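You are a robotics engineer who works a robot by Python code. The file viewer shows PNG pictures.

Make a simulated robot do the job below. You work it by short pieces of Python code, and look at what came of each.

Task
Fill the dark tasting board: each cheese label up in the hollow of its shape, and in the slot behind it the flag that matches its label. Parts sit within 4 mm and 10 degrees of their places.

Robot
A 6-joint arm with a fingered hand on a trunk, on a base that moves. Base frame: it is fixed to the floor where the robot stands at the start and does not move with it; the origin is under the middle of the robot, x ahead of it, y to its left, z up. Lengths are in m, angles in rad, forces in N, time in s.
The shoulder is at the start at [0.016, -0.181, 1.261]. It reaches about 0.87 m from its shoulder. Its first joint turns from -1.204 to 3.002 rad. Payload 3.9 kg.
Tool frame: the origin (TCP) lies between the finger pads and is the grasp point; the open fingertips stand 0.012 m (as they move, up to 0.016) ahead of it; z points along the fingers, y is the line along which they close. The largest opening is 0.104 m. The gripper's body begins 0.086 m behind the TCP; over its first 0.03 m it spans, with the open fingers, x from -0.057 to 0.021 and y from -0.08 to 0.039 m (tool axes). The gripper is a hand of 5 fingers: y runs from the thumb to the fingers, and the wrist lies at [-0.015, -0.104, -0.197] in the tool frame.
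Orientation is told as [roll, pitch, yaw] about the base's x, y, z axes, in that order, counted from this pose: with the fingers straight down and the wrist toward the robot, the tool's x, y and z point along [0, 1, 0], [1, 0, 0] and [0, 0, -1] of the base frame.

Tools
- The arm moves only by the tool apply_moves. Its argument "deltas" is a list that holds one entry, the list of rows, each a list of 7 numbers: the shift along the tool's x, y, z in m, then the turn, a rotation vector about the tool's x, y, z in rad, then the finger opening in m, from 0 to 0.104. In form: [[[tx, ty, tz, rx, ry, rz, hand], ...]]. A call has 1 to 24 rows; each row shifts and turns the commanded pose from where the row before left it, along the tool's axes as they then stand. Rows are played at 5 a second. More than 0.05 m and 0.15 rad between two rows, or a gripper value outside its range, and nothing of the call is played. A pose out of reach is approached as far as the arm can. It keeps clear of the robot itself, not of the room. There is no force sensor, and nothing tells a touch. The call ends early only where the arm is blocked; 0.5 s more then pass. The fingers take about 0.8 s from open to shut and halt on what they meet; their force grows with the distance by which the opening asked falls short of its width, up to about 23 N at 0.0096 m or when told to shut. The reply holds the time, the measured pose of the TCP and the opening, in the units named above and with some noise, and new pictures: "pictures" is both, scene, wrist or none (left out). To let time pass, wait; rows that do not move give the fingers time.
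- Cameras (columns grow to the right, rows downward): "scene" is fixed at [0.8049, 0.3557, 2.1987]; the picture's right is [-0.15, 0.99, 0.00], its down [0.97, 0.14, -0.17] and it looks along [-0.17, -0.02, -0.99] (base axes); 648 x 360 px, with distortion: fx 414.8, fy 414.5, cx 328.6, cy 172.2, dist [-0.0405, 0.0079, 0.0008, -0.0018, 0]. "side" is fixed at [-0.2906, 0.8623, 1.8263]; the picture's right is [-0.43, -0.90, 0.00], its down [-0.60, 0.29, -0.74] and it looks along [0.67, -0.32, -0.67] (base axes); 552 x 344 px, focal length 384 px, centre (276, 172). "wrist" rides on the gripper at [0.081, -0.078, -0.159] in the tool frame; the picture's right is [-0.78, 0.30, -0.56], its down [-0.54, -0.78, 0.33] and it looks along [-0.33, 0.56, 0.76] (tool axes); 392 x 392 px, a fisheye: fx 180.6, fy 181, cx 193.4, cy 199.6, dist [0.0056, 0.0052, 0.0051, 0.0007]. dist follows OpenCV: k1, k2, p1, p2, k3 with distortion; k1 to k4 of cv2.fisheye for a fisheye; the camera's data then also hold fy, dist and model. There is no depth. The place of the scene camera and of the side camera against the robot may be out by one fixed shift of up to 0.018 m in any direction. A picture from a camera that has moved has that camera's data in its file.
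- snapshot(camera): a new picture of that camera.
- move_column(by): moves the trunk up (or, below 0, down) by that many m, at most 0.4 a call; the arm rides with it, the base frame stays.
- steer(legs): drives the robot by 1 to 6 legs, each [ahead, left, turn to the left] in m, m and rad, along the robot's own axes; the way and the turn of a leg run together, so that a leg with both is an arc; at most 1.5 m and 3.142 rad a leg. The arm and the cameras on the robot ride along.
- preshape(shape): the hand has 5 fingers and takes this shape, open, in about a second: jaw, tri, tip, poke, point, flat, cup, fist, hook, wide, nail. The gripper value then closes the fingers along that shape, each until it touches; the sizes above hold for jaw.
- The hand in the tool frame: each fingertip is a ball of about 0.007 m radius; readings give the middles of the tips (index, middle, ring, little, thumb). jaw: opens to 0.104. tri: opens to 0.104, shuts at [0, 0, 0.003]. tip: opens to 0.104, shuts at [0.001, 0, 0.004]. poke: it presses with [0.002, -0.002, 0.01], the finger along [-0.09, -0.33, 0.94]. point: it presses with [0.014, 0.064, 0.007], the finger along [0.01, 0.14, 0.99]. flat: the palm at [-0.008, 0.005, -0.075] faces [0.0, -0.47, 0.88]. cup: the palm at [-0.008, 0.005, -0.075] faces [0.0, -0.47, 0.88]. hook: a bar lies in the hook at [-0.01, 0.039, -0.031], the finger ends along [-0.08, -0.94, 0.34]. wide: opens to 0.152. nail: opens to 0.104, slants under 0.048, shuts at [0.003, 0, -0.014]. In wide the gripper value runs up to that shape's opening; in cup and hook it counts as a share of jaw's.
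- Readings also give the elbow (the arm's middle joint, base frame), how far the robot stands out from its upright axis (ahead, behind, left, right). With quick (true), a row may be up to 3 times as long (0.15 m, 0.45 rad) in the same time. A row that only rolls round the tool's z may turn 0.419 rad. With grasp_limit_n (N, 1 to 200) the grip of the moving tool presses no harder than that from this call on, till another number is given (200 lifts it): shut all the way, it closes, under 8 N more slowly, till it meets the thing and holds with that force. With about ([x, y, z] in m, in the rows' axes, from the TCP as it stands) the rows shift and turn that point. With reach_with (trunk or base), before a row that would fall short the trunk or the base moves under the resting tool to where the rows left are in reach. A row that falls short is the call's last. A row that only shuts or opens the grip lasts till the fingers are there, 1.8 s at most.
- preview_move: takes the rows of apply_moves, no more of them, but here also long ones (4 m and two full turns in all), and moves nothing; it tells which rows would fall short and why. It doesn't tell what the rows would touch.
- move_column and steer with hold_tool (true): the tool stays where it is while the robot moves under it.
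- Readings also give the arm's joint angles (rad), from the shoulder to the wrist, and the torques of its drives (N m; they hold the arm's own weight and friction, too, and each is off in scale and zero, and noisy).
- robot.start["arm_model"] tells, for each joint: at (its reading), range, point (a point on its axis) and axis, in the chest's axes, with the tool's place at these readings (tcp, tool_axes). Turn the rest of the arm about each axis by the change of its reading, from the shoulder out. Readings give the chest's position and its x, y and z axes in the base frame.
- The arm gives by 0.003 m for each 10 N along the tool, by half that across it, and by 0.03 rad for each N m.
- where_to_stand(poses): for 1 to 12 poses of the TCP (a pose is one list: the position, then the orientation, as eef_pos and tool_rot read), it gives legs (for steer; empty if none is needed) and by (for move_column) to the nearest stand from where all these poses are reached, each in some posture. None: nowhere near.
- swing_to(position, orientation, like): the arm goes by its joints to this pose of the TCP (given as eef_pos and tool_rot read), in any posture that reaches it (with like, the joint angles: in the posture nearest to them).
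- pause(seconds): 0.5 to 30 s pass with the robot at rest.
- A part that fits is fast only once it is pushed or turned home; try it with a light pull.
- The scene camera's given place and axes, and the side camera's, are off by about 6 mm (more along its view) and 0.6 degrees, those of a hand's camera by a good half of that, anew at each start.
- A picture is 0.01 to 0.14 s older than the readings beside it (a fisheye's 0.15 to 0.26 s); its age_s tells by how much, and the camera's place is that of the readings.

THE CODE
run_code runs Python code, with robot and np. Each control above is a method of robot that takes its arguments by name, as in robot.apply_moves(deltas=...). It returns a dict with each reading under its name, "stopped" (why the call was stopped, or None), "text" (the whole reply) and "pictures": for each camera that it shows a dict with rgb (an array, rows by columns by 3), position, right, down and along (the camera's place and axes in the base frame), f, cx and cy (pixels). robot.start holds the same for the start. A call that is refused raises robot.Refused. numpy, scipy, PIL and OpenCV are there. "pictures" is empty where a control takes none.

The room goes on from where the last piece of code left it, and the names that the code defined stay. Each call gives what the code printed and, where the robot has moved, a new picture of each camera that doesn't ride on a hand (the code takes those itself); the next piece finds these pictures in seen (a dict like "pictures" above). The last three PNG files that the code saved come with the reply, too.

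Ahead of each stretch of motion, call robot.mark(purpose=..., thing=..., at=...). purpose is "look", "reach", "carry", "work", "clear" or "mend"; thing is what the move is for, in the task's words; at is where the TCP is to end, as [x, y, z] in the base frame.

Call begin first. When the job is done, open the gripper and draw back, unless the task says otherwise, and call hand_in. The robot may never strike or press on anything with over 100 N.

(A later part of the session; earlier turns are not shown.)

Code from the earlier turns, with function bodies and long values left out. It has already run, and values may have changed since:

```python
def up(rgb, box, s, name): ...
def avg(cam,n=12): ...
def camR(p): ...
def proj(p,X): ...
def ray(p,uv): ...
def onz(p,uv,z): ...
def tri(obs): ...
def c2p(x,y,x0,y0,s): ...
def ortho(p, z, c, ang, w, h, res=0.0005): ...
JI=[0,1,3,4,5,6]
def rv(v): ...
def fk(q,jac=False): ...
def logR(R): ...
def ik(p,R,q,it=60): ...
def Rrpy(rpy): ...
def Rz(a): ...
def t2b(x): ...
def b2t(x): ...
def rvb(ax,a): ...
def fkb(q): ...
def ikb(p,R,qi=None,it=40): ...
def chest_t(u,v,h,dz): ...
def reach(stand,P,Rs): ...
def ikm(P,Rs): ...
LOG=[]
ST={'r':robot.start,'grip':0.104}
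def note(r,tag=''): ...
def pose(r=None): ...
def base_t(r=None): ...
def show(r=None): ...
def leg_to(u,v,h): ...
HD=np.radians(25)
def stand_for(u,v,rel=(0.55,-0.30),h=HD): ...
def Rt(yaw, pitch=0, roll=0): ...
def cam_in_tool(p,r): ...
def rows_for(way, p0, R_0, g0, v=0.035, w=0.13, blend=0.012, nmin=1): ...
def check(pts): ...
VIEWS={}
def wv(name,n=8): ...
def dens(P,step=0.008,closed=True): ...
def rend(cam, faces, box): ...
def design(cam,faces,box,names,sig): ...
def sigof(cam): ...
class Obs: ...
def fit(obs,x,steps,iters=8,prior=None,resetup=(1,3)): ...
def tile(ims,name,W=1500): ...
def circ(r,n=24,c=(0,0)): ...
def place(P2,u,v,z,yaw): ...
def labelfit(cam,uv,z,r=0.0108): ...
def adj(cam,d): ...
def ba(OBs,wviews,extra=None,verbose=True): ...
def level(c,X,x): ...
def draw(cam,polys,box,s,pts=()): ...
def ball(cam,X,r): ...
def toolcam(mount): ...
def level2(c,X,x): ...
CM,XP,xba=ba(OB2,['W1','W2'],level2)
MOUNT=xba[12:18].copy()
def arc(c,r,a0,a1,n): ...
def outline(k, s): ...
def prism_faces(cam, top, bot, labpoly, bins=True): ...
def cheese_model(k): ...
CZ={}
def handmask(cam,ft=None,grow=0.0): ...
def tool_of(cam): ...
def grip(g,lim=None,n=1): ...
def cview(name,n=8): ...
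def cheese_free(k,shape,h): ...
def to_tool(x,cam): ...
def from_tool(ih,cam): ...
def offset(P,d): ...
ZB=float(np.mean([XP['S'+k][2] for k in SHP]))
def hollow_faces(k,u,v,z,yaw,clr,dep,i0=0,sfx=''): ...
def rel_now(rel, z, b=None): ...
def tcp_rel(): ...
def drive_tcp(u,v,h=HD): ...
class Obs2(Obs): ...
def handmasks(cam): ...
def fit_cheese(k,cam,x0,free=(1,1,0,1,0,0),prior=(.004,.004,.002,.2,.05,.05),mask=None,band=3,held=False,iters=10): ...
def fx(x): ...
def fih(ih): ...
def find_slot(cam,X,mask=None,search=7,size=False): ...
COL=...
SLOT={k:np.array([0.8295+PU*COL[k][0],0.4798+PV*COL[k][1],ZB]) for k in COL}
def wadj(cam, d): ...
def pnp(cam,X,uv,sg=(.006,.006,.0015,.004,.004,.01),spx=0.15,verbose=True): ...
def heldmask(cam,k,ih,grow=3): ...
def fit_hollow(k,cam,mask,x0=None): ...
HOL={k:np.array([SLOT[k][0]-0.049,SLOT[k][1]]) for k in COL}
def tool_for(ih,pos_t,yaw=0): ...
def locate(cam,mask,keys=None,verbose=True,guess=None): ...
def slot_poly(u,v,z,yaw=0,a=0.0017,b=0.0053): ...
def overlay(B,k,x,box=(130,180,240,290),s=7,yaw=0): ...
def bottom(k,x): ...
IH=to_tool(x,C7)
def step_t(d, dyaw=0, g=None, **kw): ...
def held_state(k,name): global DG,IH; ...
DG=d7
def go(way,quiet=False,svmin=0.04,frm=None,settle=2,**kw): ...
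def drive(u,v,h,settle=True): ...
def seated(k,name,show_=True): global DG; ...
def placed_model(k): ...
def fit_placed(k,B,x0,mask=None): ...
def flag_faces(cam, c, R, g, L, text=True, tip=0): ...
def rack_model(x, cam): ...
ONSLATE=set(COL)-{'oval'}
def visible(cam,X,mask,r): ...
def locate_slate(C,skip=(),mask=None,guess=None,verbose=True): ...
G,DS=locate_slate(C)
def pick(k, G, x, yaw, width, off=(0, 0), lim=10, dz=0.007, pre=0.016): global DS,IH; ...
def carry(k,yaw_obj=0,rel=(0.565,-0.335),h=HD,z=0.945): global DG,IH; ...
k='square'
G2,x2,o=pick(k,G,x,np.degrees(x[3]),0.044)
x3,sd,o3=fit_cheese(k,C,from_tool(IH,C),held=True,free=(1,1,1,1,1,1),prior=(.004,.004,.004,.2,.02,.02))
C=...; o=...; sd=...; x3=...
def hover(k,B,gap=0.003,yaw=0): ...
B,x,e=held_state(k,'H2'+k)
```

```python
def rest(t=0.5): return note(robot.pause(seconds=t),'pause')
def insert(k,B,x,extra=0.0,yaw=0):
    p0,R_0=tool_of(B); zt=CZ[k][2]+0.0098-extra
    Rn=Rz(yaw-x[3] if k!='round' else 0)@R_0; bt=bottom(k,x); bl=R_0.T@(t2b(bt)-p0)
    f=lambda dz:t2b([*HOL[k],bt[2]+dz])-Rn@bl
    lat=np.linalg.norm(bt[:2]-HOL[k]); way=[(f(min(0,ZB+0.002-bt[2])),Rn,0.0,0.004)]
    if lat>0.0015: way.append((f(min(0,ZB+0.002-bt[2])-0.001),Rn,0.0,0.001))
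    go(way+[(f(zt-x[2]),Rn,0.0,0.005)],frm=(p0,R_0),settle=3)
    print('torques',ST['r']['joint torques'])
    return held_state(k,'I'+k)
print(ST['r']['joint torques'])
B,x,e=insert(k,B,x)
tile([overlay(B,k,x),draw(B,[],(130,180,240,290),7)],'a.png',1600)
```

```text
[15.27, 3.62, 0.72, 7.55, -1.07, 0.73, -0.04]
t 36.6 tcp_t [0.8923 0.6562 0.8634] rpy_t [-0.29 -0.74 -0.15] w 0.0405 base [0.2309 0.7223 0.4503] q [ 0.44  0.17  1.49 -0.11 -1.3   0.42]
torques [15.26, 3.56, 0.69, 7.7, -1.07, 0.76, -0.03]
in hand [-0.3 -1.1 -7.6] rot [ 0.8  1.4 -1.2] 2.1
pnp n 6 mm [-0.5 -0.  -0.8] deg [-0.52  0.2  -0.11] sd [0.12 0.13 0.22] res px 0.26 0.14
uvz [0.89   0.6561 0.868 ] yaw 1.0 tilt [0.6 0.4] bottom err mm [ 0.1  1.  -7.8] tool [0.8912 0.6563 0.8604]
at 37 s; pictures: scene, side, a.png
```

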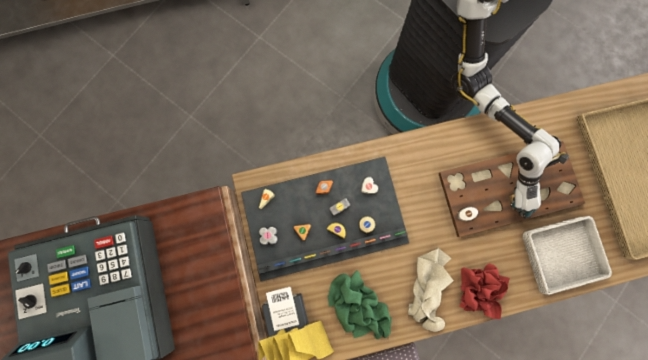

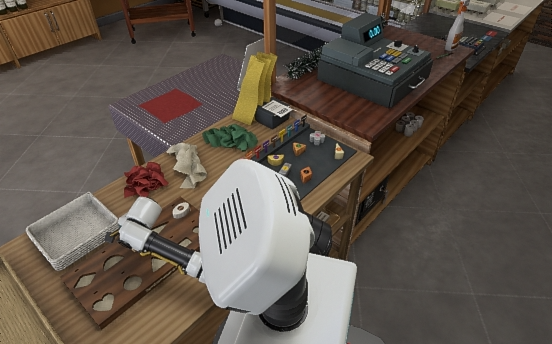

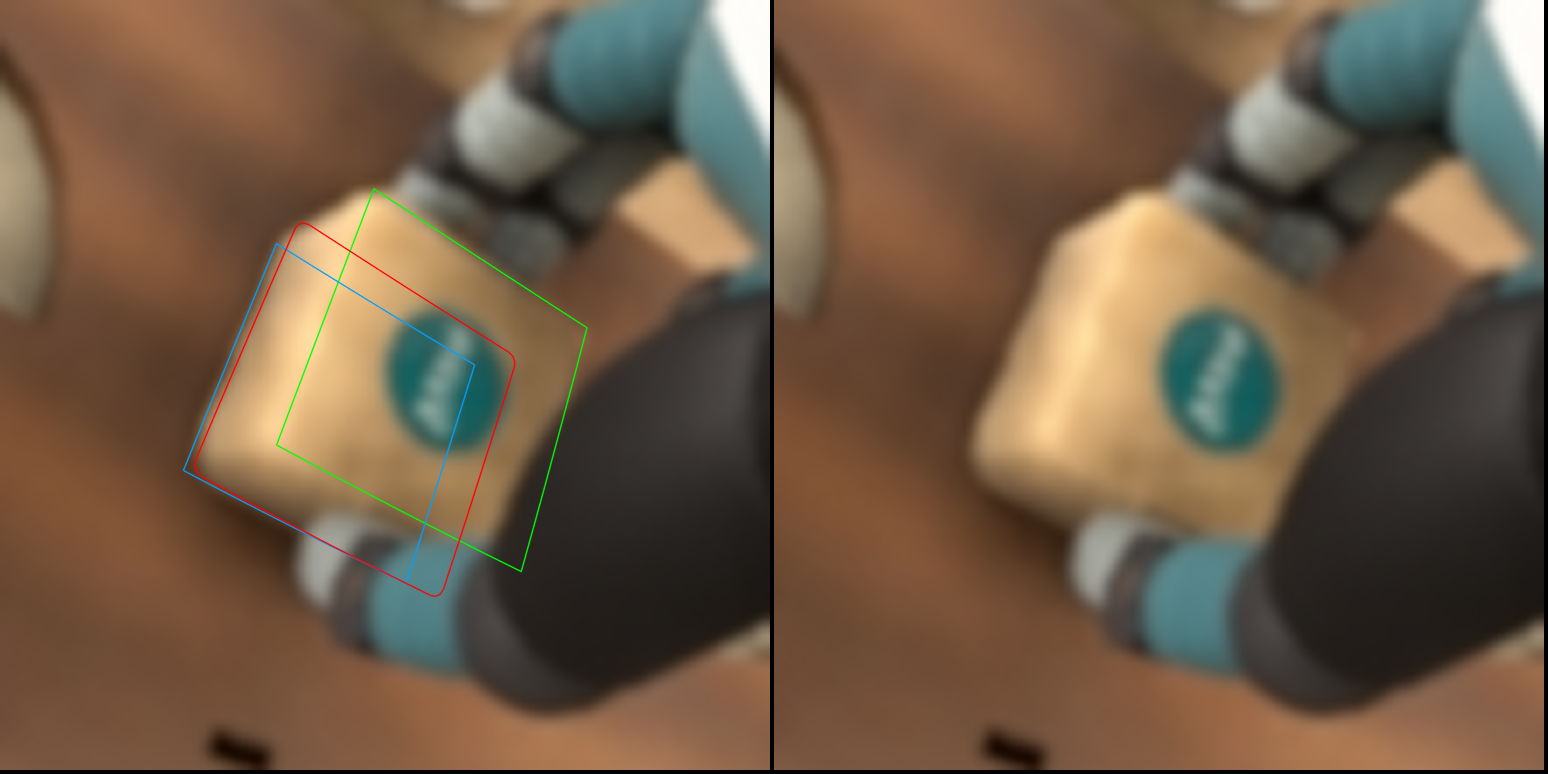

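```python
def base_T(r):
    x,y,h=r['robot x, y, heading']; return np.array([x,y,0]),Rz(h)
def drive_to(uv,h=HD):
    # drives so that the TCP comes over uv; gives the tool's pose once the sway has died down
    r0=ST['r']; p,R=pose(); s=stand_for(uv[0],uv[1],tcp_rel(),h); assert s[0]<0.252,s
    r1=drive(*s,settle=False)
    if r1['stopped']: raise Exception('steer stopped')
    (a,Ra),(b,Rb)=base_T(r0),base_T(r1); return b+Rb@Ra.T@(p-a),Rb@Ra.T@R
BIAS_S=np.array([-0.001,0.0005,0.0005]); BIAS_B=np.array([-0.0008,-0.0002,-0.0025])   # map minus reading
def release(k,width,nxt,sink=0.0015):
    # nxt: (yaw, opening, rel, heading) of the next grasp
    p,R=pose(); robot.mark(purpose='clear',thing=k+' cheese',at=(p+[0,0,0.07]).tolist())
    rows=[[*(R.T@[0,0,-sink]),0,0,0,0.0]] if sink else []
    rows+=[[0]*6+[width+0.009]]*2
    note(robot.apply_moves(deltas=[[[float(a) for a in r] for r in rows]]),'open'); ST['grip']=width+0.009; print('open',ST['r']['gripper_width'],ST['r']['joint torques'])
    p,R=pose(); yaw,op,rel,h=nxt; b=base_t()
    go([(p+[0,0,0.04],R,width+0.011,0.025),(rel_now(rel,0.94),Rz(b[2]-h)@Rt(yaw),op)],settle=0)
def grasp_pose(k,yaw,off=(0,0),dz=0.007):
    x=CZ[k]; Rg=Rt(yaw); return t2b([x[0],x[1],x[2]-dz])+Rg@np.array([off[0],off[1],0]),Rg
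def fetch(k,yaw,width,off=(0,0),h=HD,pre=0.016):
    tgt,Rg=grasp_pose(k,yaw,off); robot.mark(purpose='reach',thing=k+' cheese',at=tgt.tolist())
    p,R=drive_to(b2t(tgt),h)
    go([(tgt+[0,0,0.04],Rg,width+pre),(tgt,Rg,width+pre-0.002,0.02)],frm=(p+t2b(BIAS_S),R),settle=0)
def close(k,lim=10):
    global IH,DS
    grip(0.0,lim); x=CZ[k][:4]
    C=cview('G'+k); DS=np.zeros(6); ih=to_tool(np.r_[x,0,0],C)
    G2,DS=locate_slate(C,skip=[k],mask=handmask(C)|heldmask(C,k,ih),guess=DS)
    x2,sd,o=fit_cheese(k,G2,x,held=True); IH=to_tool(x2,G2); print('gripped',fx(x2),fih(IH),round(float(o.rms),1),'tool',b2t(tool_of(G2)[0]),'map-reading',(b2t(tool_of(G2)[0]-pose()[0])*1000).round(1))
    return G2,x2,o
release('square',0.044,(17.7,0.044,(0.565,-0.335),HD))
k='rect'; fetch(k,17.7,0.027)
G2,x2,o=close(k)
def check_placed(keys):
    S1=avg('scene',4); D1=avg('side',4); ims=[]
    for c,n in((S1,'S0'),(D1,'D0')): c.update({a:CM[n][a] for a in('position','right','down','along')})
    for k in keys:
        x0=np.array([*HOL[k],CZ[k][2]+0.0095,0,0,0]); obs=[Obs(c,placed_model(k),x0,band=2,pad=4) for c in(S1,D1)]
        xx,sd=fit(obs,x0,[.0005,.0005,.0006,0 if k=='round' else .02,0,0]); print(k,'err mm',((xx[:2]-HOL[k])*1000).round(1),'rise',round((xx[2]-CZ[k][2])*1000,1),'yaw',round(np.degrees(xx[3]),1),[round(float(o.rms),1) for o in obs])
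    return S1,D1
S1,D1=check_placed(['oval','square'])
tile([o.vis(x2,5),draw(D1,[],(55,190,230,335),4)],'a.png',1600)
```

```text
open 0.0528 [14.67, 3.44, 0.7, 7.31, -1.03, 0.69, -0.04]
t 40.1 tcp_t [0.8842 0.6667 0.9388] rpy_t [-0.11  0.17 18.18] w 0.0432 base [0.2309 0.7223 0.4503] q [ 0.51  0.26  1.67  0.18 -1.51  0.13]
t 45.0 tcp_t [0.7627 0.0926 0.9386] rpy_t [-0.11  0.06 17.38] w 0.0438 base [0.1101 0.1504 0.4323] q [ 0.51  0.26  1.67  0.18 -1.51  0.13]
t 46.3 tcp_t [0.7663 0.0925 0.8464] rpy_t [-0.11  0.17 18.01] w 0.0422 base [0.1101 0.1504 0.4323] q [ 0.43  0.23  1.49  0.15 -1.25  0.1 ]
grip 47.7 0.0238 [ 0.0089  0.0171  0.0041 -0.0081  0.0185  0.0028 -0.0006 -0.0209  0.0037]
pnp n 6 mm [-2.2  0.6  1.5] deg [-0.05  0.11 -0.09] sd [0.27 0.18 0.36] res px 0.31 0.19
gripped uvz [0.7645 0.0826 0.8553] yaw 17.1 tilt [0. 0.] in hand [-11.4  -3.3  -7.3] rot [-0.   0.1  0.8] 2.4 tool [0.7641 0.0944 0.848 ] map-reading [-2.   1.8  1.3]
oval err mm [0.6 0.2] rise 9.1 yaw 2.5 [6.5, 6.3]
square err mm [-0.   0.3] rise 8.3 yaw -0.1 [7.1, 8.2]
at 48 s; pictures: scene, side, a.png
```

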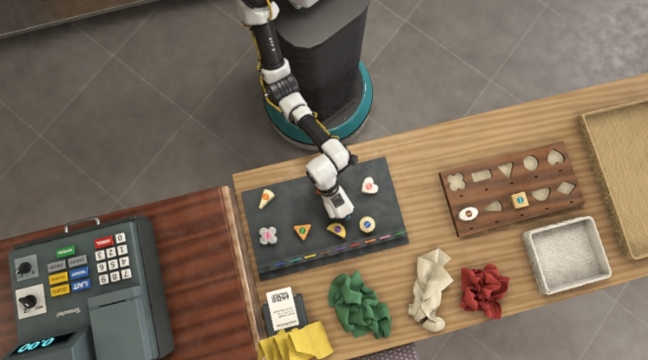

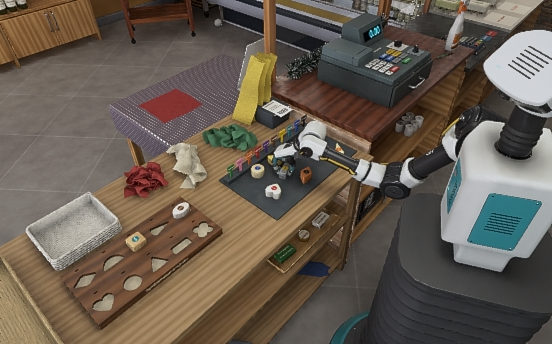

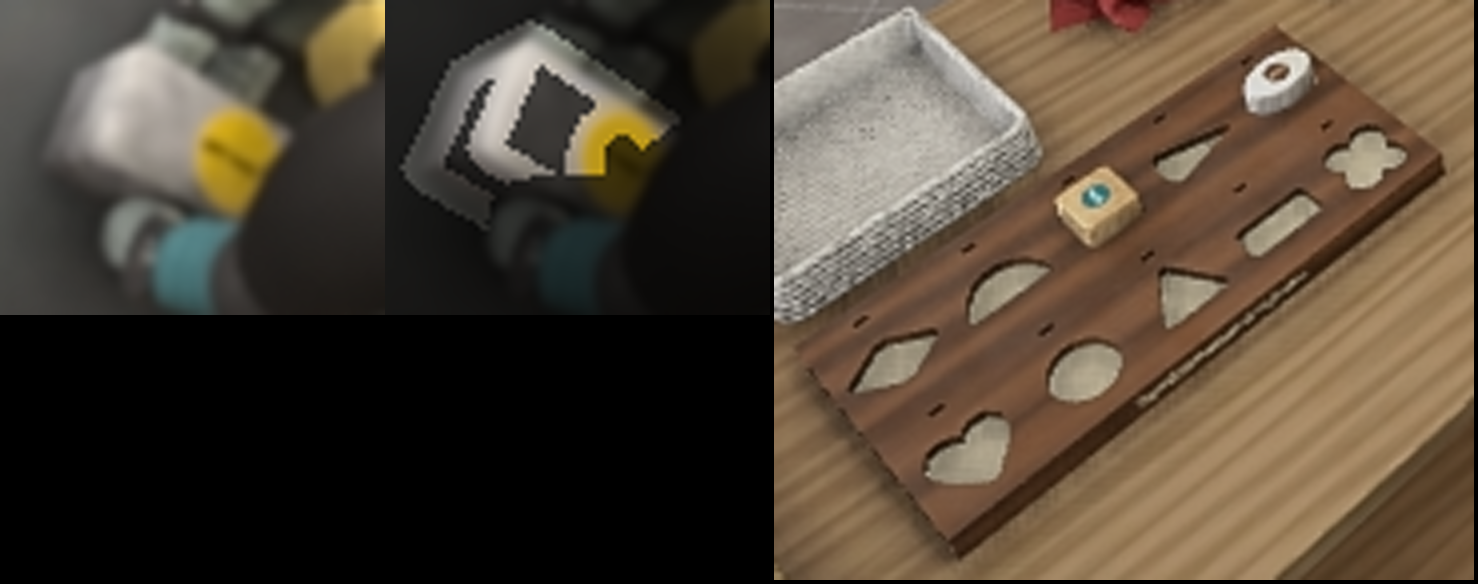

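```python
def drive_to(uv,h=HD):
    s=stand_for(uv[0],uv[1],tcp_rel(),h); assert s[0]<0.252,s
    r1=drive(*s,settle=False)
    if r1['stopped']: raise Exception('steer stopped')
    return pose()
def refit_held(k,name):
    global IH
    C=cview(name); x,sd,o=fit_cheese(k,C,from_tool(IH,C),held=True,free=(1,1,0,1,1,1),prior=(.004,.004,.002,.2,.04,.04)); IH=to_tool(x,C); print(fih(IH),round(float(o.rms),1)); return x,o
def carry(k,yaw_obj=0,rel=(0.565,-0.335),h=HD,z=0.945,gap=0.004):
    global IH,DG
    robot.mark(purpose='carry',thing=k+' cheese',at=t2b([*HOL[k],0.862]).tolist())
    p,R=pose(); pt,Rp=tool_for(IH,[*HOL[k],0.9],yaw_obj); b=base_t(); Rp=Rz(b[2]-h)@Rp
    go([(p+[0,0,0.06],R,0.0,0.025),(rel_now(rel,z),Rp,0.0)],settle=0)
    ONSLATE.discard(k)
    x,o=refit_held(k,'L'+k)
    p0,R_0=drive_to(b2t(pt),h)
    x,o=refit_held(k,'A'+k)
    p,R=tool_for(IH,[*HOL[k],ZB+CZ[k][4]+gap],yaw_obj)
    go([(p+[0,0,0.025],R,0.0),(p,R,0.0,0.015)],frm=(p0+t2b(BIAS_B),R_0),settle=3)
    DG=np.array([-0.001,-0.001,-0.002,0,0,0])
    print('torques',ST['r']['joint torques'])
    B,x,e=held_state(k,'H'+k,); print('map-reading',(b2t(tool_of(B)[0]-pose()[0])*1000).round(1)); return B,x,e
B,x,e=carry(k)
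tile([overlay(B,k,x),draw(B,[],(130,180,240,290),7)],'a.png',1600)
```

```text
t 49.4 tcp_t [0.7636 0.0827 0.9467] rpy_t [ 0.29 -0.11  0.59] w 0.021 base [0.1101 0.1504 0.4323] q [ 0.52  0.2   1.65 -0.05 -1.55  0.37]
in hand [-11.2  -1.7  -7.3] rot [-0.9  0.8 -1.5] 2.9
t 52.5 tcp_t [0.7789 0.5796 0.9462] rpy_t [ 0.23 -0.11  1.16] w 0.021 base [0.122  0.6492 0.4453] q [ 0.52  0.2   1.66 -0.05 -1.55  0.37]
in hand [-11.5  -1.7  -7.3] rot [ 0.7  0.9 -0. ] 3.3
t 54.1 tcp_t [0.7827 0.5813 0.8747] rpy_t [-0.86 -0.63  0.07] w 0.0214 base [0.122  0.6492 0.4453] q [ 0.44  0.17  1.52 -0.11 -1.34  0.4 ]
torques [14.71, 4.02, 0.68, 7.64, -1.08, 0.7, -0.04]
in hand [-11.8  -1.7  -7.3] rot [ 1.3  1.1 -0.5] 2.9
pnp n 5 mm [-1.8 -1.6 -0.2] deg [-0.41  0.23 -0.36] sd [0.33 0.25 0.52] res px 0.46 0.18
uvz [0.779  0.5699 0.8805] yaw 0.3 tilt [-0.3  0.9] bottom err mm [-1.9  2.2  4.9] tool [0.7809 0.5815 0.8729]
map-reading [-1.9  0.2 -1.8]
at 54 s; pictures: scene, side, a.png
```

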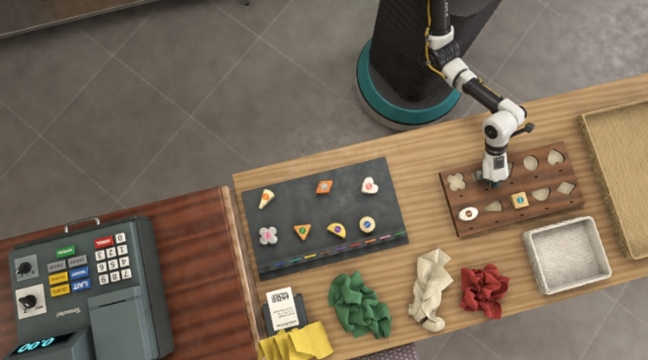

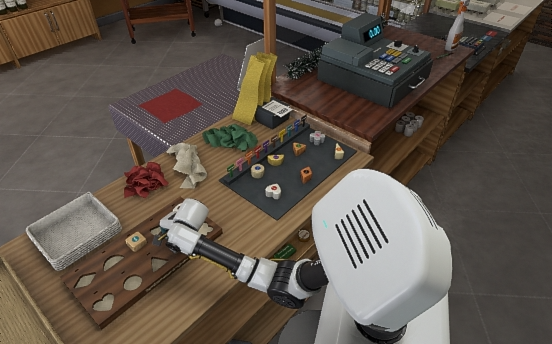

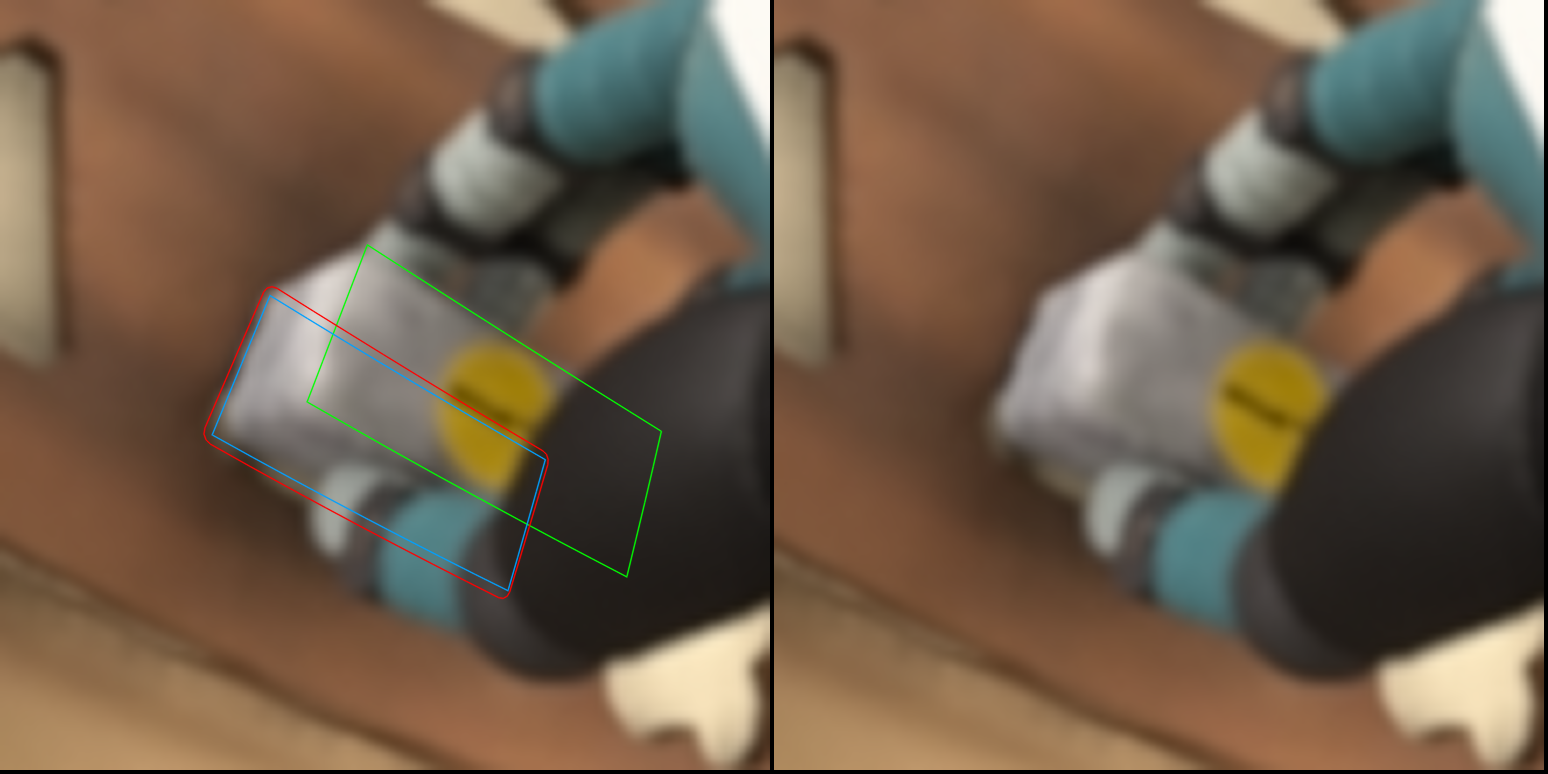

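```python
B,x,e=insert(k,B,x)
tile([overlay(B,k,x,s=5),draw(B,[],(130,180,240,290),5)],'a.png',1600)
# plan of the half-moon grasp: check reach for some stands
for hd,rel in [(60,(0.52,-0.38)),(65,(0.50,-0.42)),(55,(0.52,-0.36)),(70,(0.47,-0.46)),(60,(0.48,-0.41))]:
    s=stand_for(*CZ['half'][:2],rel,np.radians(hd)); out=[]
    for z in (0.849,0.94):
        pc,Rc=chest_t(0,0,0,0); q=np.array([0.6,0.5,0,1.2,1.0,-1.7,-1.2])
        q,er=ik(Rc.T@(np.array([*rel,z])-pc),Rc.T@Rrpy([0,0,np.radians(137.7-hd)]),q)
        J=fk(q,True)[2]*np.array([1,1,1,.3,.3,.3])[:,None]; out.append((q[JI].round(2).tolist(),round(er,4),round(np.linalg.svd(J)[1][-1],3)))
    print(hd,rel,np.round(s,3),out)
```

```text
t 56.0 tcp_t [0.7852 0.5791 0.86  ] rpy_t [-0.86 -0.52 -0.44] w 0.0226 base [0.1221 0.6493 0.4453] q [ 0.44  0.17  1.47 -0.12 -1.3   0.42]
torques [14.1, 3.77, 0.63, 6.42, -0.78, 0.55, -0.07]
in hand [-12.7  -1.9  -7.3] rot [1.5 0.7 2.3] 2.6
pnp n 5 mm [-2.2 -0.8 -0.3] deg [-0.36  0.22 -0.15] sd [0.28 0.21 0.47] res px 0.15 0.08
uvz [0.7812 0.567  0.866 ] yaw -2.8 tilt [-0.4  1.1] bottom err mm [ 0.1 -0.8 -9.6] tool [0.7833 0.5795 0.8585]
60 (0.52, -0.38) [ 0.246 -0.201  1.047] [([0.76, 0.5, 0.94, 1.02, -1.74, -1.54], np.float64(0.0), np.float64(0.055)), ([0.78, 0.57, 1.18, 1.13, -1.9, -1.32], np.float64(0.0), np.float64(0.071))]
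65 (0.5, -0.42) [ 0.243 -0.216  1.134] [([0.69, 0.59, 0.97, 1.11, -1.7, -1.5], np.float64(0.0), np.float64(0.056)), ([0.71, 0.68, 1.21, 1.23, -1.84, -1.28], np.float64(0.0), np.float64(0.07))]
55 (0.52, -0.36) [ 0.242 -0.16   0.96 ] [([0.76, 0.46, 0.95, 1.0, -1.78, -1.58], np.float64(0.0), np.float64(0.057)), ([0.78, 0.52, 1.19, 1.11, -1.95, -1.36], np.float64(0.0), np.float64(0.073))]
70 (0.47, -0.46) [ 0.242 -0.225  1.222] [([0.58, 0.71, 1.05, 1.24, -1.65, -1.45], np.float64(0.0), np.float64(0.058)), ([0.6, 0.82, 1.26, 1.37, -1.76, -1.24], np.float64(0.0), np.float64(0.067))]
60 (0.48, -0.41) [ 0.24  -0.152  1.047] [([0.61, 0.62, 1.1, 1.17, -1.75, -1.5], np.float64(0.0), np.float64(0.066)), ([0.64, 0.71, 1.31, 1.3, -1.88, -1.29], np.float64(0.0), np.float64(0.075))]
at 56 s; pictures: scene, side, a.png
```

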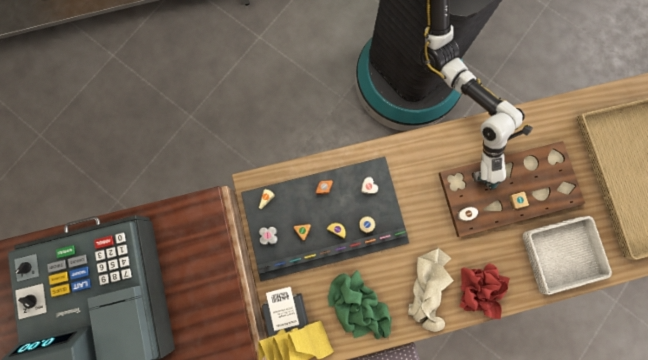

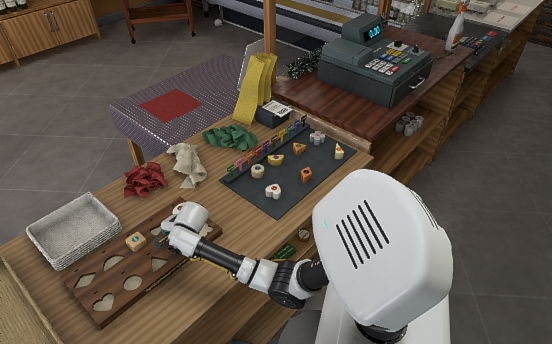

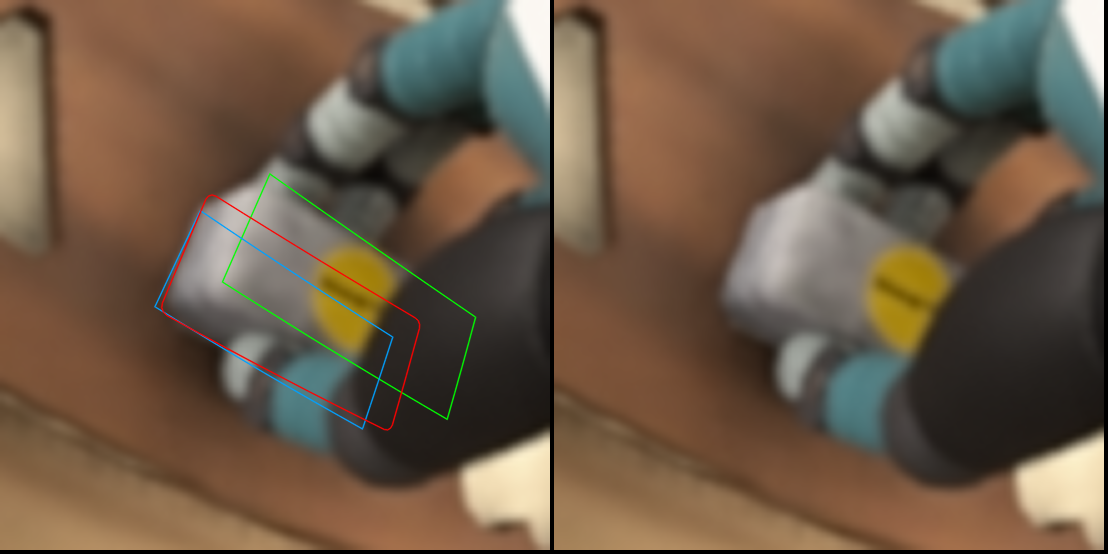

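```python
for nm,(a,b) in {'yel_tl':((648,851),(828,166)),'yel_front':((803,803),(754,374)),'yel_fr2':((833,880),(699,357)),'printer':((757,736),(818,358))}.items():
    X,er=tri([(CM['S0'],c2p(*a,0,0,2.5)),(CM['D0'],c2p(*b,0,0,3))]); print(nm,b2t(X),np.abs(er).max().round(1))
hd=np.radians(60); rel=(0.48,-0.41); s=stand_for(*CZ['half'][:2],rel,hd); pc,Rc=chest_t(*s,0)
for z in (0.849,0.94):
    q,er=ik(Rc.T@(np.array([*CZ['half'][:2],z])-pc),Rc.T@Rrpy([0,0,np.radians(137.7)]),np.array([0.6,0.5,0,1.2,1.0,-1.7,-1.2]))
    print((fk(q,True)[3]@Rc.T+pc)[2:].round(3).tolist())
release('rect',0.027,(137.7,0.05,rel,hd),sink=0.0005)
k='half'; fetch(k,137.7,0.032,off=(0,0.002),h=hd)
G2,x2,o=close(k)
S1,D1=check_placed(['rect'])
tile([o.vis(x2,5),draw(D1,[],(55,190,230,335),4)],'a.png',1600)
```

```text
yel_tl [ 1.0648 -0.2018  1.1145] 0.6
yel_front [ 1.0998 -0.0644  0.8223] 1.1
yel_fr2 [ 1.2026 -0.0496  0.814 ] 0.7
printer [ 0.9996 -0.0968  0.8797] 1.2
[[0.658, -0.172, 1.053], [0.739, -0.112, 1.045], [0.923, -0.0, 1.046], [0.898, 0.022, 1.002]]
[[0.677, -0.188, 1.074], [0.754, -0.125, 1.09], [0.923, -0.0, 1.137], [0.898, 0.022, 1.093]]
open 0.0387 [12.7, 2.87, 0.66, 6.28, -0.74, 0.28, -0.09]
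t 61.7 tcp_t [0.7298 0.4851 0.9387] rpy_t [ -0.06   0.11 103.32] w 0.0485 base [0.1221 0.6493 0.4453] q [ 0.62  0.71  1.37  1.32 -1.87 -1.25]
t 68.1 tcp_t [0.833  0.0554 0.9394] rpy_t [ -0.11   0.11 137.47] w 0.0485 base [ 0.24   -0.1541  1.0413] q [ 0.62  0.71  1.37  1.31 -1.87 -1.25]
t 69.6 tcp_t [0.835  0.0593 0.8485] rpy_t [ -0.11   0.11 137.47] w 0.0468 base [ 0.2399 -0.1539  1.0393] q [ 0.6   0.6   1.14  1.16 -1.75 -1.47]
grip 71.1 0.0286 [ 0.0081  0.0196  0.0037 -0.008   0.0211  0.0035  0.0003 -0.0228  0.0028]
pnp n 6 mm [-2.8  0.6  0.8] deg [0.07 0.03 0.03] sd [0.18 0.18 0.31] res px 0.74 0.41
gripped uvz [0.8347 0.0609 0.8558] yaw 139.0 tilt [0. 0.] in hand [-2.6 -1.1 -8. ] rot [ 0.1  0.1 -1.6] 2.7 tool [0.8321 0.0598 0.8478] map-reading [-3.   0.4 -0.8]
rect err mm [1.1 1.5] rise 8.1 yaw -0.2 [8.0, 7.1]
at 71 s; pictures: scene, side, a.png
```

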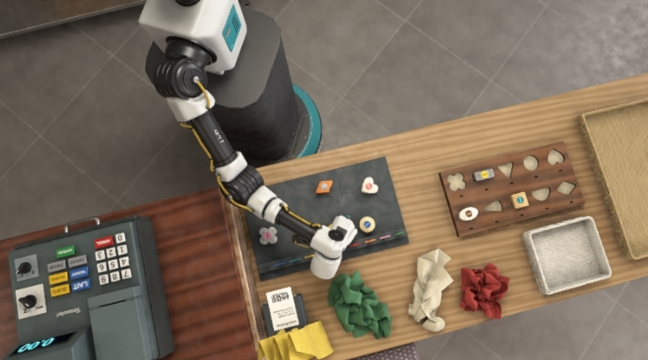

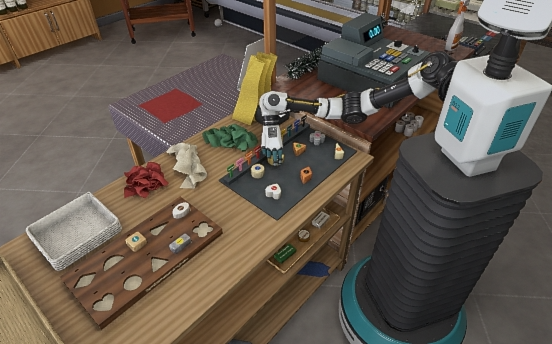

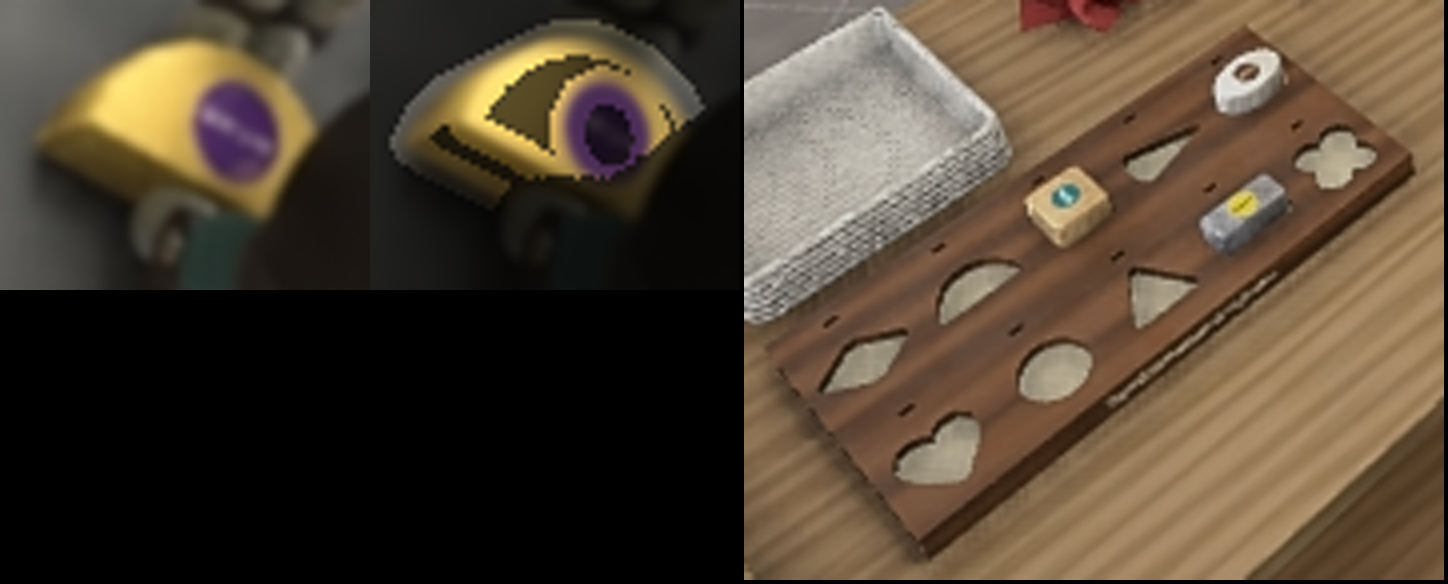

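```python
def refine_shape(k,cams,held=()):
    # shape (label at the origin) and height from several wrist pictures, each with its own place and yaw
    n=len(cams); sh=CZ[k][5:]; ns=len(sh); x=np.r_[CZ[k][4],sh,np.concatenate([[c[1][0],c[1][1],c[1][3]] for c in cams])]; obs=[]
    for i,(cam,x0) in enumerate(cams):
        mod=lambda x,cam,i=i,z=x0[2]:cheese_model(k)(np.r_[x[1+ns+3*i],x[2+ns+3*i],z,x[3+ns+3*i],x[:1+ns]],cam)
        a,b=handmasks(cam); hh=i in held
        obs.append(Obs2(cam,mod,x,band=3,mask=a if hh else handmask(cam),rbf=('bg','top','side'),extra=[b] if hh else None,scale=8))
    x,sd=fit(obs,x,np.r_[.0006,[.0004]*ns,[.0004,.0004,.015]*n],iters=8,prior=np.r_[.002,[.002]*ns,[.003,.003,.1]*n])
    print(k,'h',x[0].round(4),'shape',x[1:1+ns],'was',CZ[k][4:],'poses',x[1+ns:].reshape(-1,3).tolist().__repr__()[:0],[round(float(o.rms),1) for o in obs]); return x,obs
xr,obs=refine_shape('half',[(CM['W2'],CZ['half']),(G2,x2),(adj(VIEWS['Grect'],MOUNT),CZ['half'])][:2],held=(1,))
CZ['half'][4]=xr[0]; CZ['half'][5:]=xr[1:4]
x2,sd,o=fit_cheese(k,G2,x2,held=True); IH=to_tool(x2,G2); print(fih(IH))
for n in ('W8c','H2square','Isquare'):
    C=adj(VIEWS[n],MOUNT); mm=handmask(C); mm[195:275,150:230]=True
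    Bx,d=locate(C,mm,verbose=False,guess=np.array([-0.001,-0.001,-0.002,0,0,0]))
    for kk in ('half','wedge','diamond'):
        if visible(Bx,t2b([*HOL[kk],ZB]),mm,18):
            x_,o=fit_hollow(kk,Bx,mm); print(n,kk,(x_[:2]-SLOT[kk][:2]).round(4),x_[2:],round(float(o.rms),1))
B,x,e=carry(k)
tile([overlay(B,k,x),draw(B,[],(130,180,240,290),7)],'a.png',1600)
```

```text
half h 0.0273 shape [0.0323 0.0144 0.0334] was [0.0296 0.0316 0.0136 0.0335] poses  [2.0, 2.5]
in hand [-2.6 -1.1 -8. ] rot [ 0.1  0.1 -0.4]
W8c wedge [-0.0492  0.0076] [0.0095 0.0017 0.0085] 1.2
H2square half [-0.0494  0.0003] [0.0121 0.0011 0.0085] 1.1
H2square diamond [-0.0486 -0.0003] [-0.0119  0.0025  0.0085] 1.4
Isquare half [-0.0495 -0.    ] [-0.0087  0.0012  0.0085] 1.1
Isquare diamond [-0.0488 -0.0003] [-0.0169  0.0024  0.0085] 1.3
t 75.3 tcp_t [0.8132 0.163  0.9455] rpy_t [ 0.23  0.06 34.45] w 0.0271 base [ 0.2399 -0.1539  1.0393] q [ 0.52  0.18  1.66 -0.08 -1.56  0.38]
in hand [-2.6 -2.  -8. ] rot [-1.9  1.6 -1.2] 3.3
t 80.4 tcp_t [0.8961 0.7366 0.9454] rpy_t [ 0.23  0.11 -0.33] w 0.0284 base [0.249  0.8044 0.4323] q [ 0.52  0.18  1.66 -0.08 -1.56  0.38]
in hand [-2.9 -1.8 -8. ] rot [-0.7  1.9 -1.8] 3.0
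t 82.3 tcp_t [0.8937 0.7475 0.8703] rpy_t [-2.06  0.4  -1.82] w 0.0284 base [0.2489 0.8043 0.4323] q [ 0.45  0.11  1.51 -0.19 -1.36  0.42]
torques [15.06, 2.86, 0.73, 7.42, -1.08, 0.69, -0.03]
in hand [-2.7 -1.7 -8. ] rot [ 0.9  2.6 -2. ] 2.6
pnp n 4 mm [-1.4 -1.2 -2.7] deg [-0.34  0.18 -0.05] sd [0.13 0.13 0.25] res px 0.12 0.06
uvz [0.8911 0.7449 0.8752] yaw 0.0 tilt [0.2 1.4] bottom err mm [0.7 1.9 3.7] tool [0.8929 0.7472 0.867 ]
map-reading [-0.8 -0.3 -3.3]
at 82 s; pictures: scene, side, a.png
```

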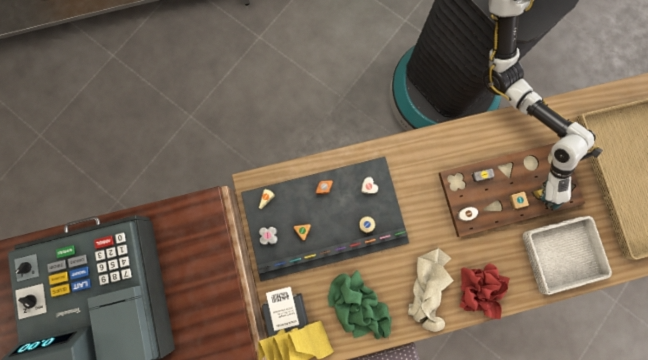

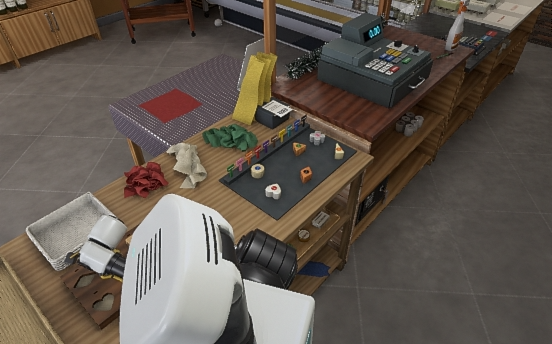

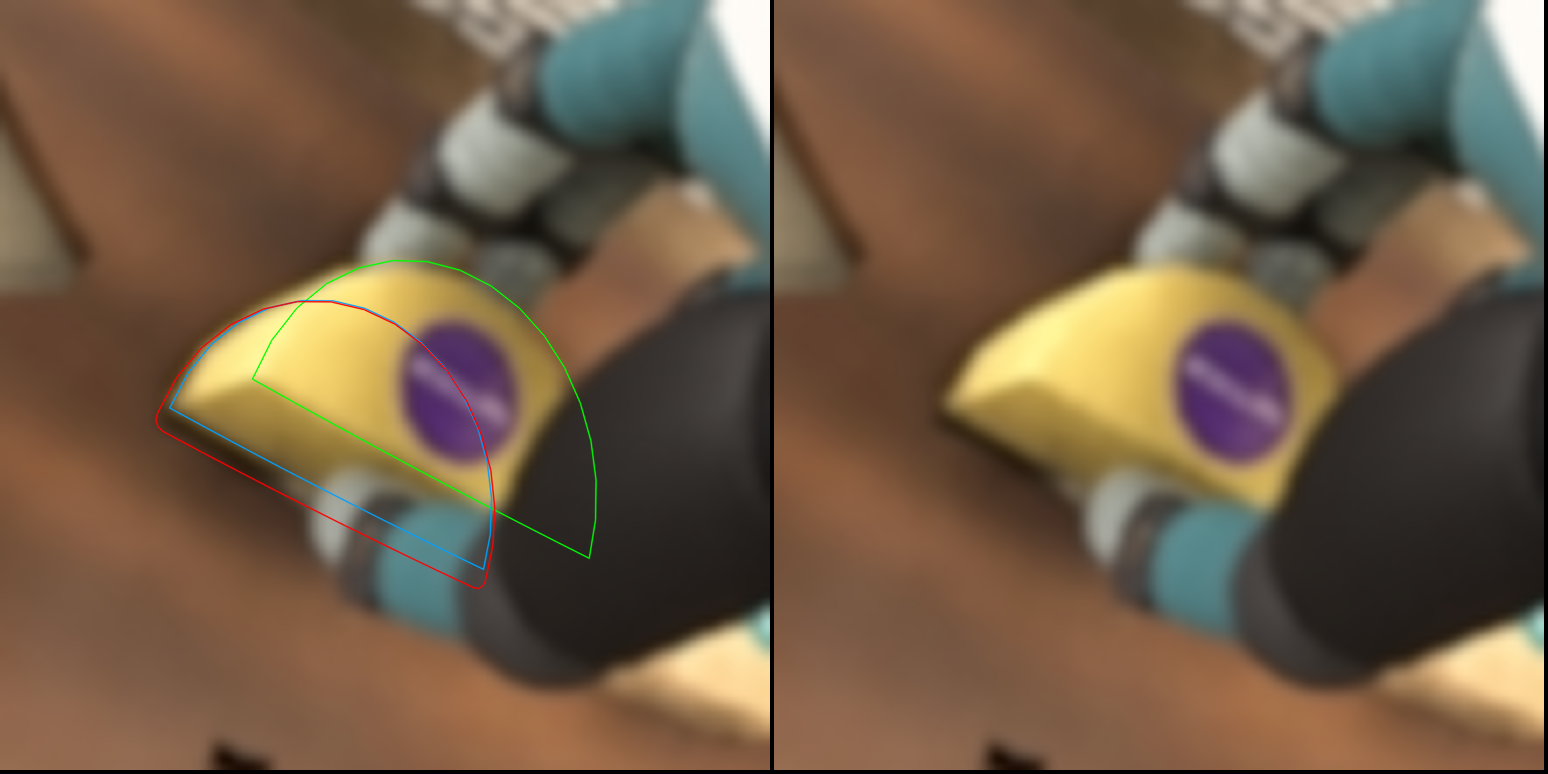

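```python
HT={k:CZ[k][2]-0.8255 for k in COL}
HOL['half'][0]=SLOT['half'][0]-0.0494
def insert(k,B,x,yaw=0,rise=0.0098):
    p0,R_0=tool_of(B); zt=CZ[k][2]+rise
    Rn=Rz(yaw-x[3] if k!='round' else 0)@R_0; bt=bottom(k,x); bl=R_0.T@(t2b(bt)-p0)
    f=lambda dz:t2b([*HOL[k],bt[2]+dz])-Rn@bl
    gap=x[2]-HT[k]-ZB; d1=min(0,0.0025-gap)
    lat=np.linalg.norm(bt[:2]-HOL[k]); way=[(f(d1),Rn,0.0,0.003)]
    if lat>0.0015: way.append((f(d1-0.001),Rn,0.0,0.001))
    go(way+[(f(zt-x[2]),Rn,0.0,0.005)],frm=(p0,R_0),settle=3)
    print('torques',ST['r']['joint torques'])
    return held_state(k,'I'+k)
B,x,e=insert(k,B,x)
tile([overlay(B,k,x,s=5),draw(B,[],(130,180,240,290),5)],'a.png',1600)
```

```text
t 84.0 tcp_t [0.8919 0.7459 0.8606] rpy_t [-2.06  0.29 -1.82] w 0.0275 base [0.249  0.8044 0.4323] q [ 0.44  0.11  1.5  -0.19 -1.34  0.43]
torques [13.36, 2.29, 0.73, 7.1, -0.9, 0.33, -0.04]
in hand [-2.4 -1.7 -8. ] rot [ 0.3  0.7 -3.6] 2.4
pnp n 4 mm [-1.5 -0.8 -1.6] deg [-0.34  0.19 -0.07] sd [0.11 0.12 0.23] res px 0.11 0.05
uvz [0.8901 0.7432 0.8658] yaw 1.7 tilt [-1.8  0.8] bottom err mm [ 0.3 -0.9 -5.7] tool [0.8917 0.7452 0.8577]
at 84 s; pictures: scene, side, a.png
```

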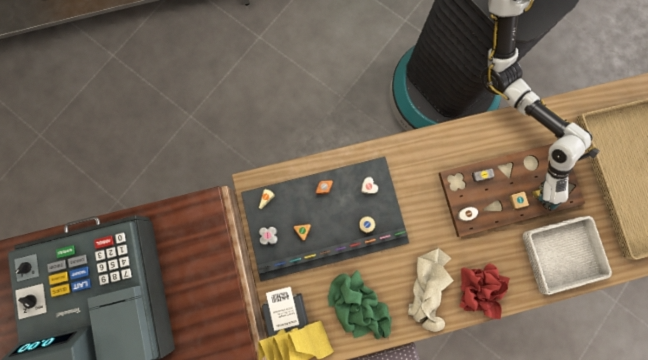

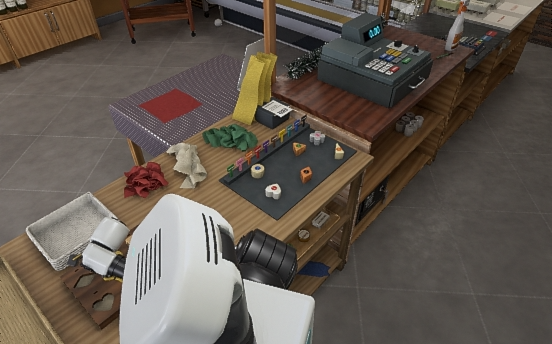

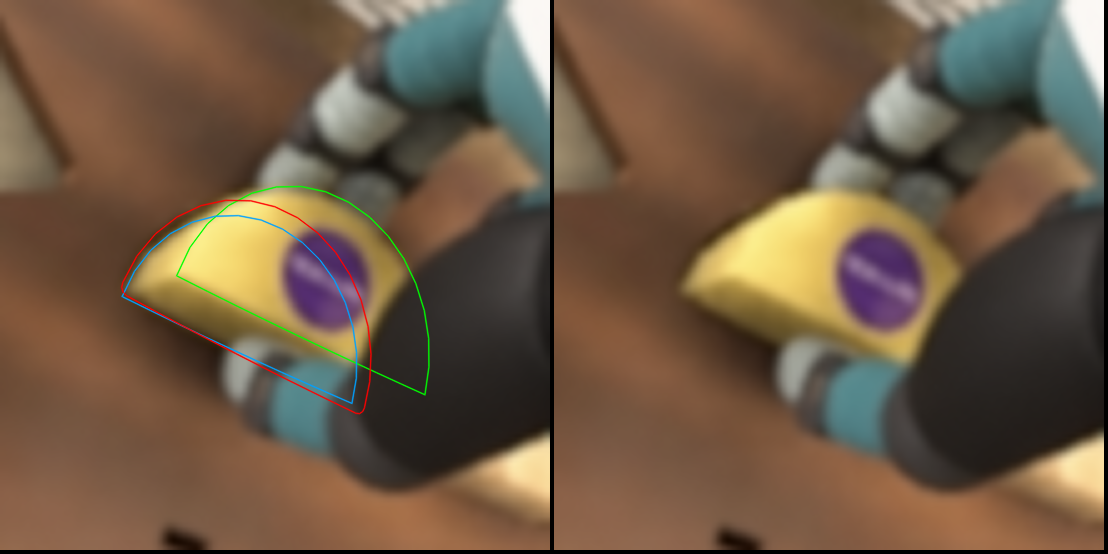

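```python
BIAS_S=np.array([-0.0015,0.001,0.0005]); BIAS_B=np.array([-0.0008,-0.0002,-0.0027]); REL=(0.565,-0.335)
release('half',0.032,(-9.5,0.054,REL,HD),sink=0)
k='diamond'; fetch(k,-9.5,0.0365,off=(-0.003,0))
G2,x2,o=close(k)
S1,D1=check_placed(['half'])
tile([o.vis(x2,5),draw(D1,[],(55,190,230,335),4)],'a.png',1600)
```

```text
open 0.0428 [14.48, 2.51, 0.62, 6.97, -1.01, 0.59, -0.04]
t 86.9 tcp_t [0.9017 0.7373 0.9392] rpy_t [-0.11  0.11 -9.72] w 0.0538 base [0.2489 0.8043 0.4323] q [ 0.55  0.14  1.58 -0.21 -1.56  0.51]
t 92.1 tcp_t [0.6913 0.0452 0.9392] rpy_t [-0.06  0.29 -9.49] w 0.054 base [0.0351 0.1078 0.4403] q [ 0.55  0.14  1.58 -0.21 -1.55  0.51]
t 93.9 tcp_t [0.6919 0.0483 0.8537] rpy_t [-0.17 -0.11 -9.49] w 0.0521 base [0.0352 0.1082 0.4423] q [ 0.45  0.12  1.44 -0.24 -1.31  0.58]
grip 95.7 0.0332 [ 0.009   0.0231  0.0033 -0.0092  0.0227  0.0033 -0.0006 -0.0256  0.0032]
pnp n 9 mm [-2.3  0.2  0.3] deg [-0.12 -0.01 -0.02] sd [0.41 0.44 0.74] res px 0.34 0.16
gripped uvz [0.691  0.0514 0.8612] yaw 22.9 tilt [0. 0.] in hand [ 2.3 -0.8 -8.4] rot [  0.1   0.3 -32.5] 2.7 tool [0.6914 0.049  0.8528] map-reading [-0.4  0.9 -0.9]
half err mm [-1.3 -0.6] rise 7.7 yaw 0.1 [7.2, 8.2]
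at 96 s; pictures: scene, side, a.png
```

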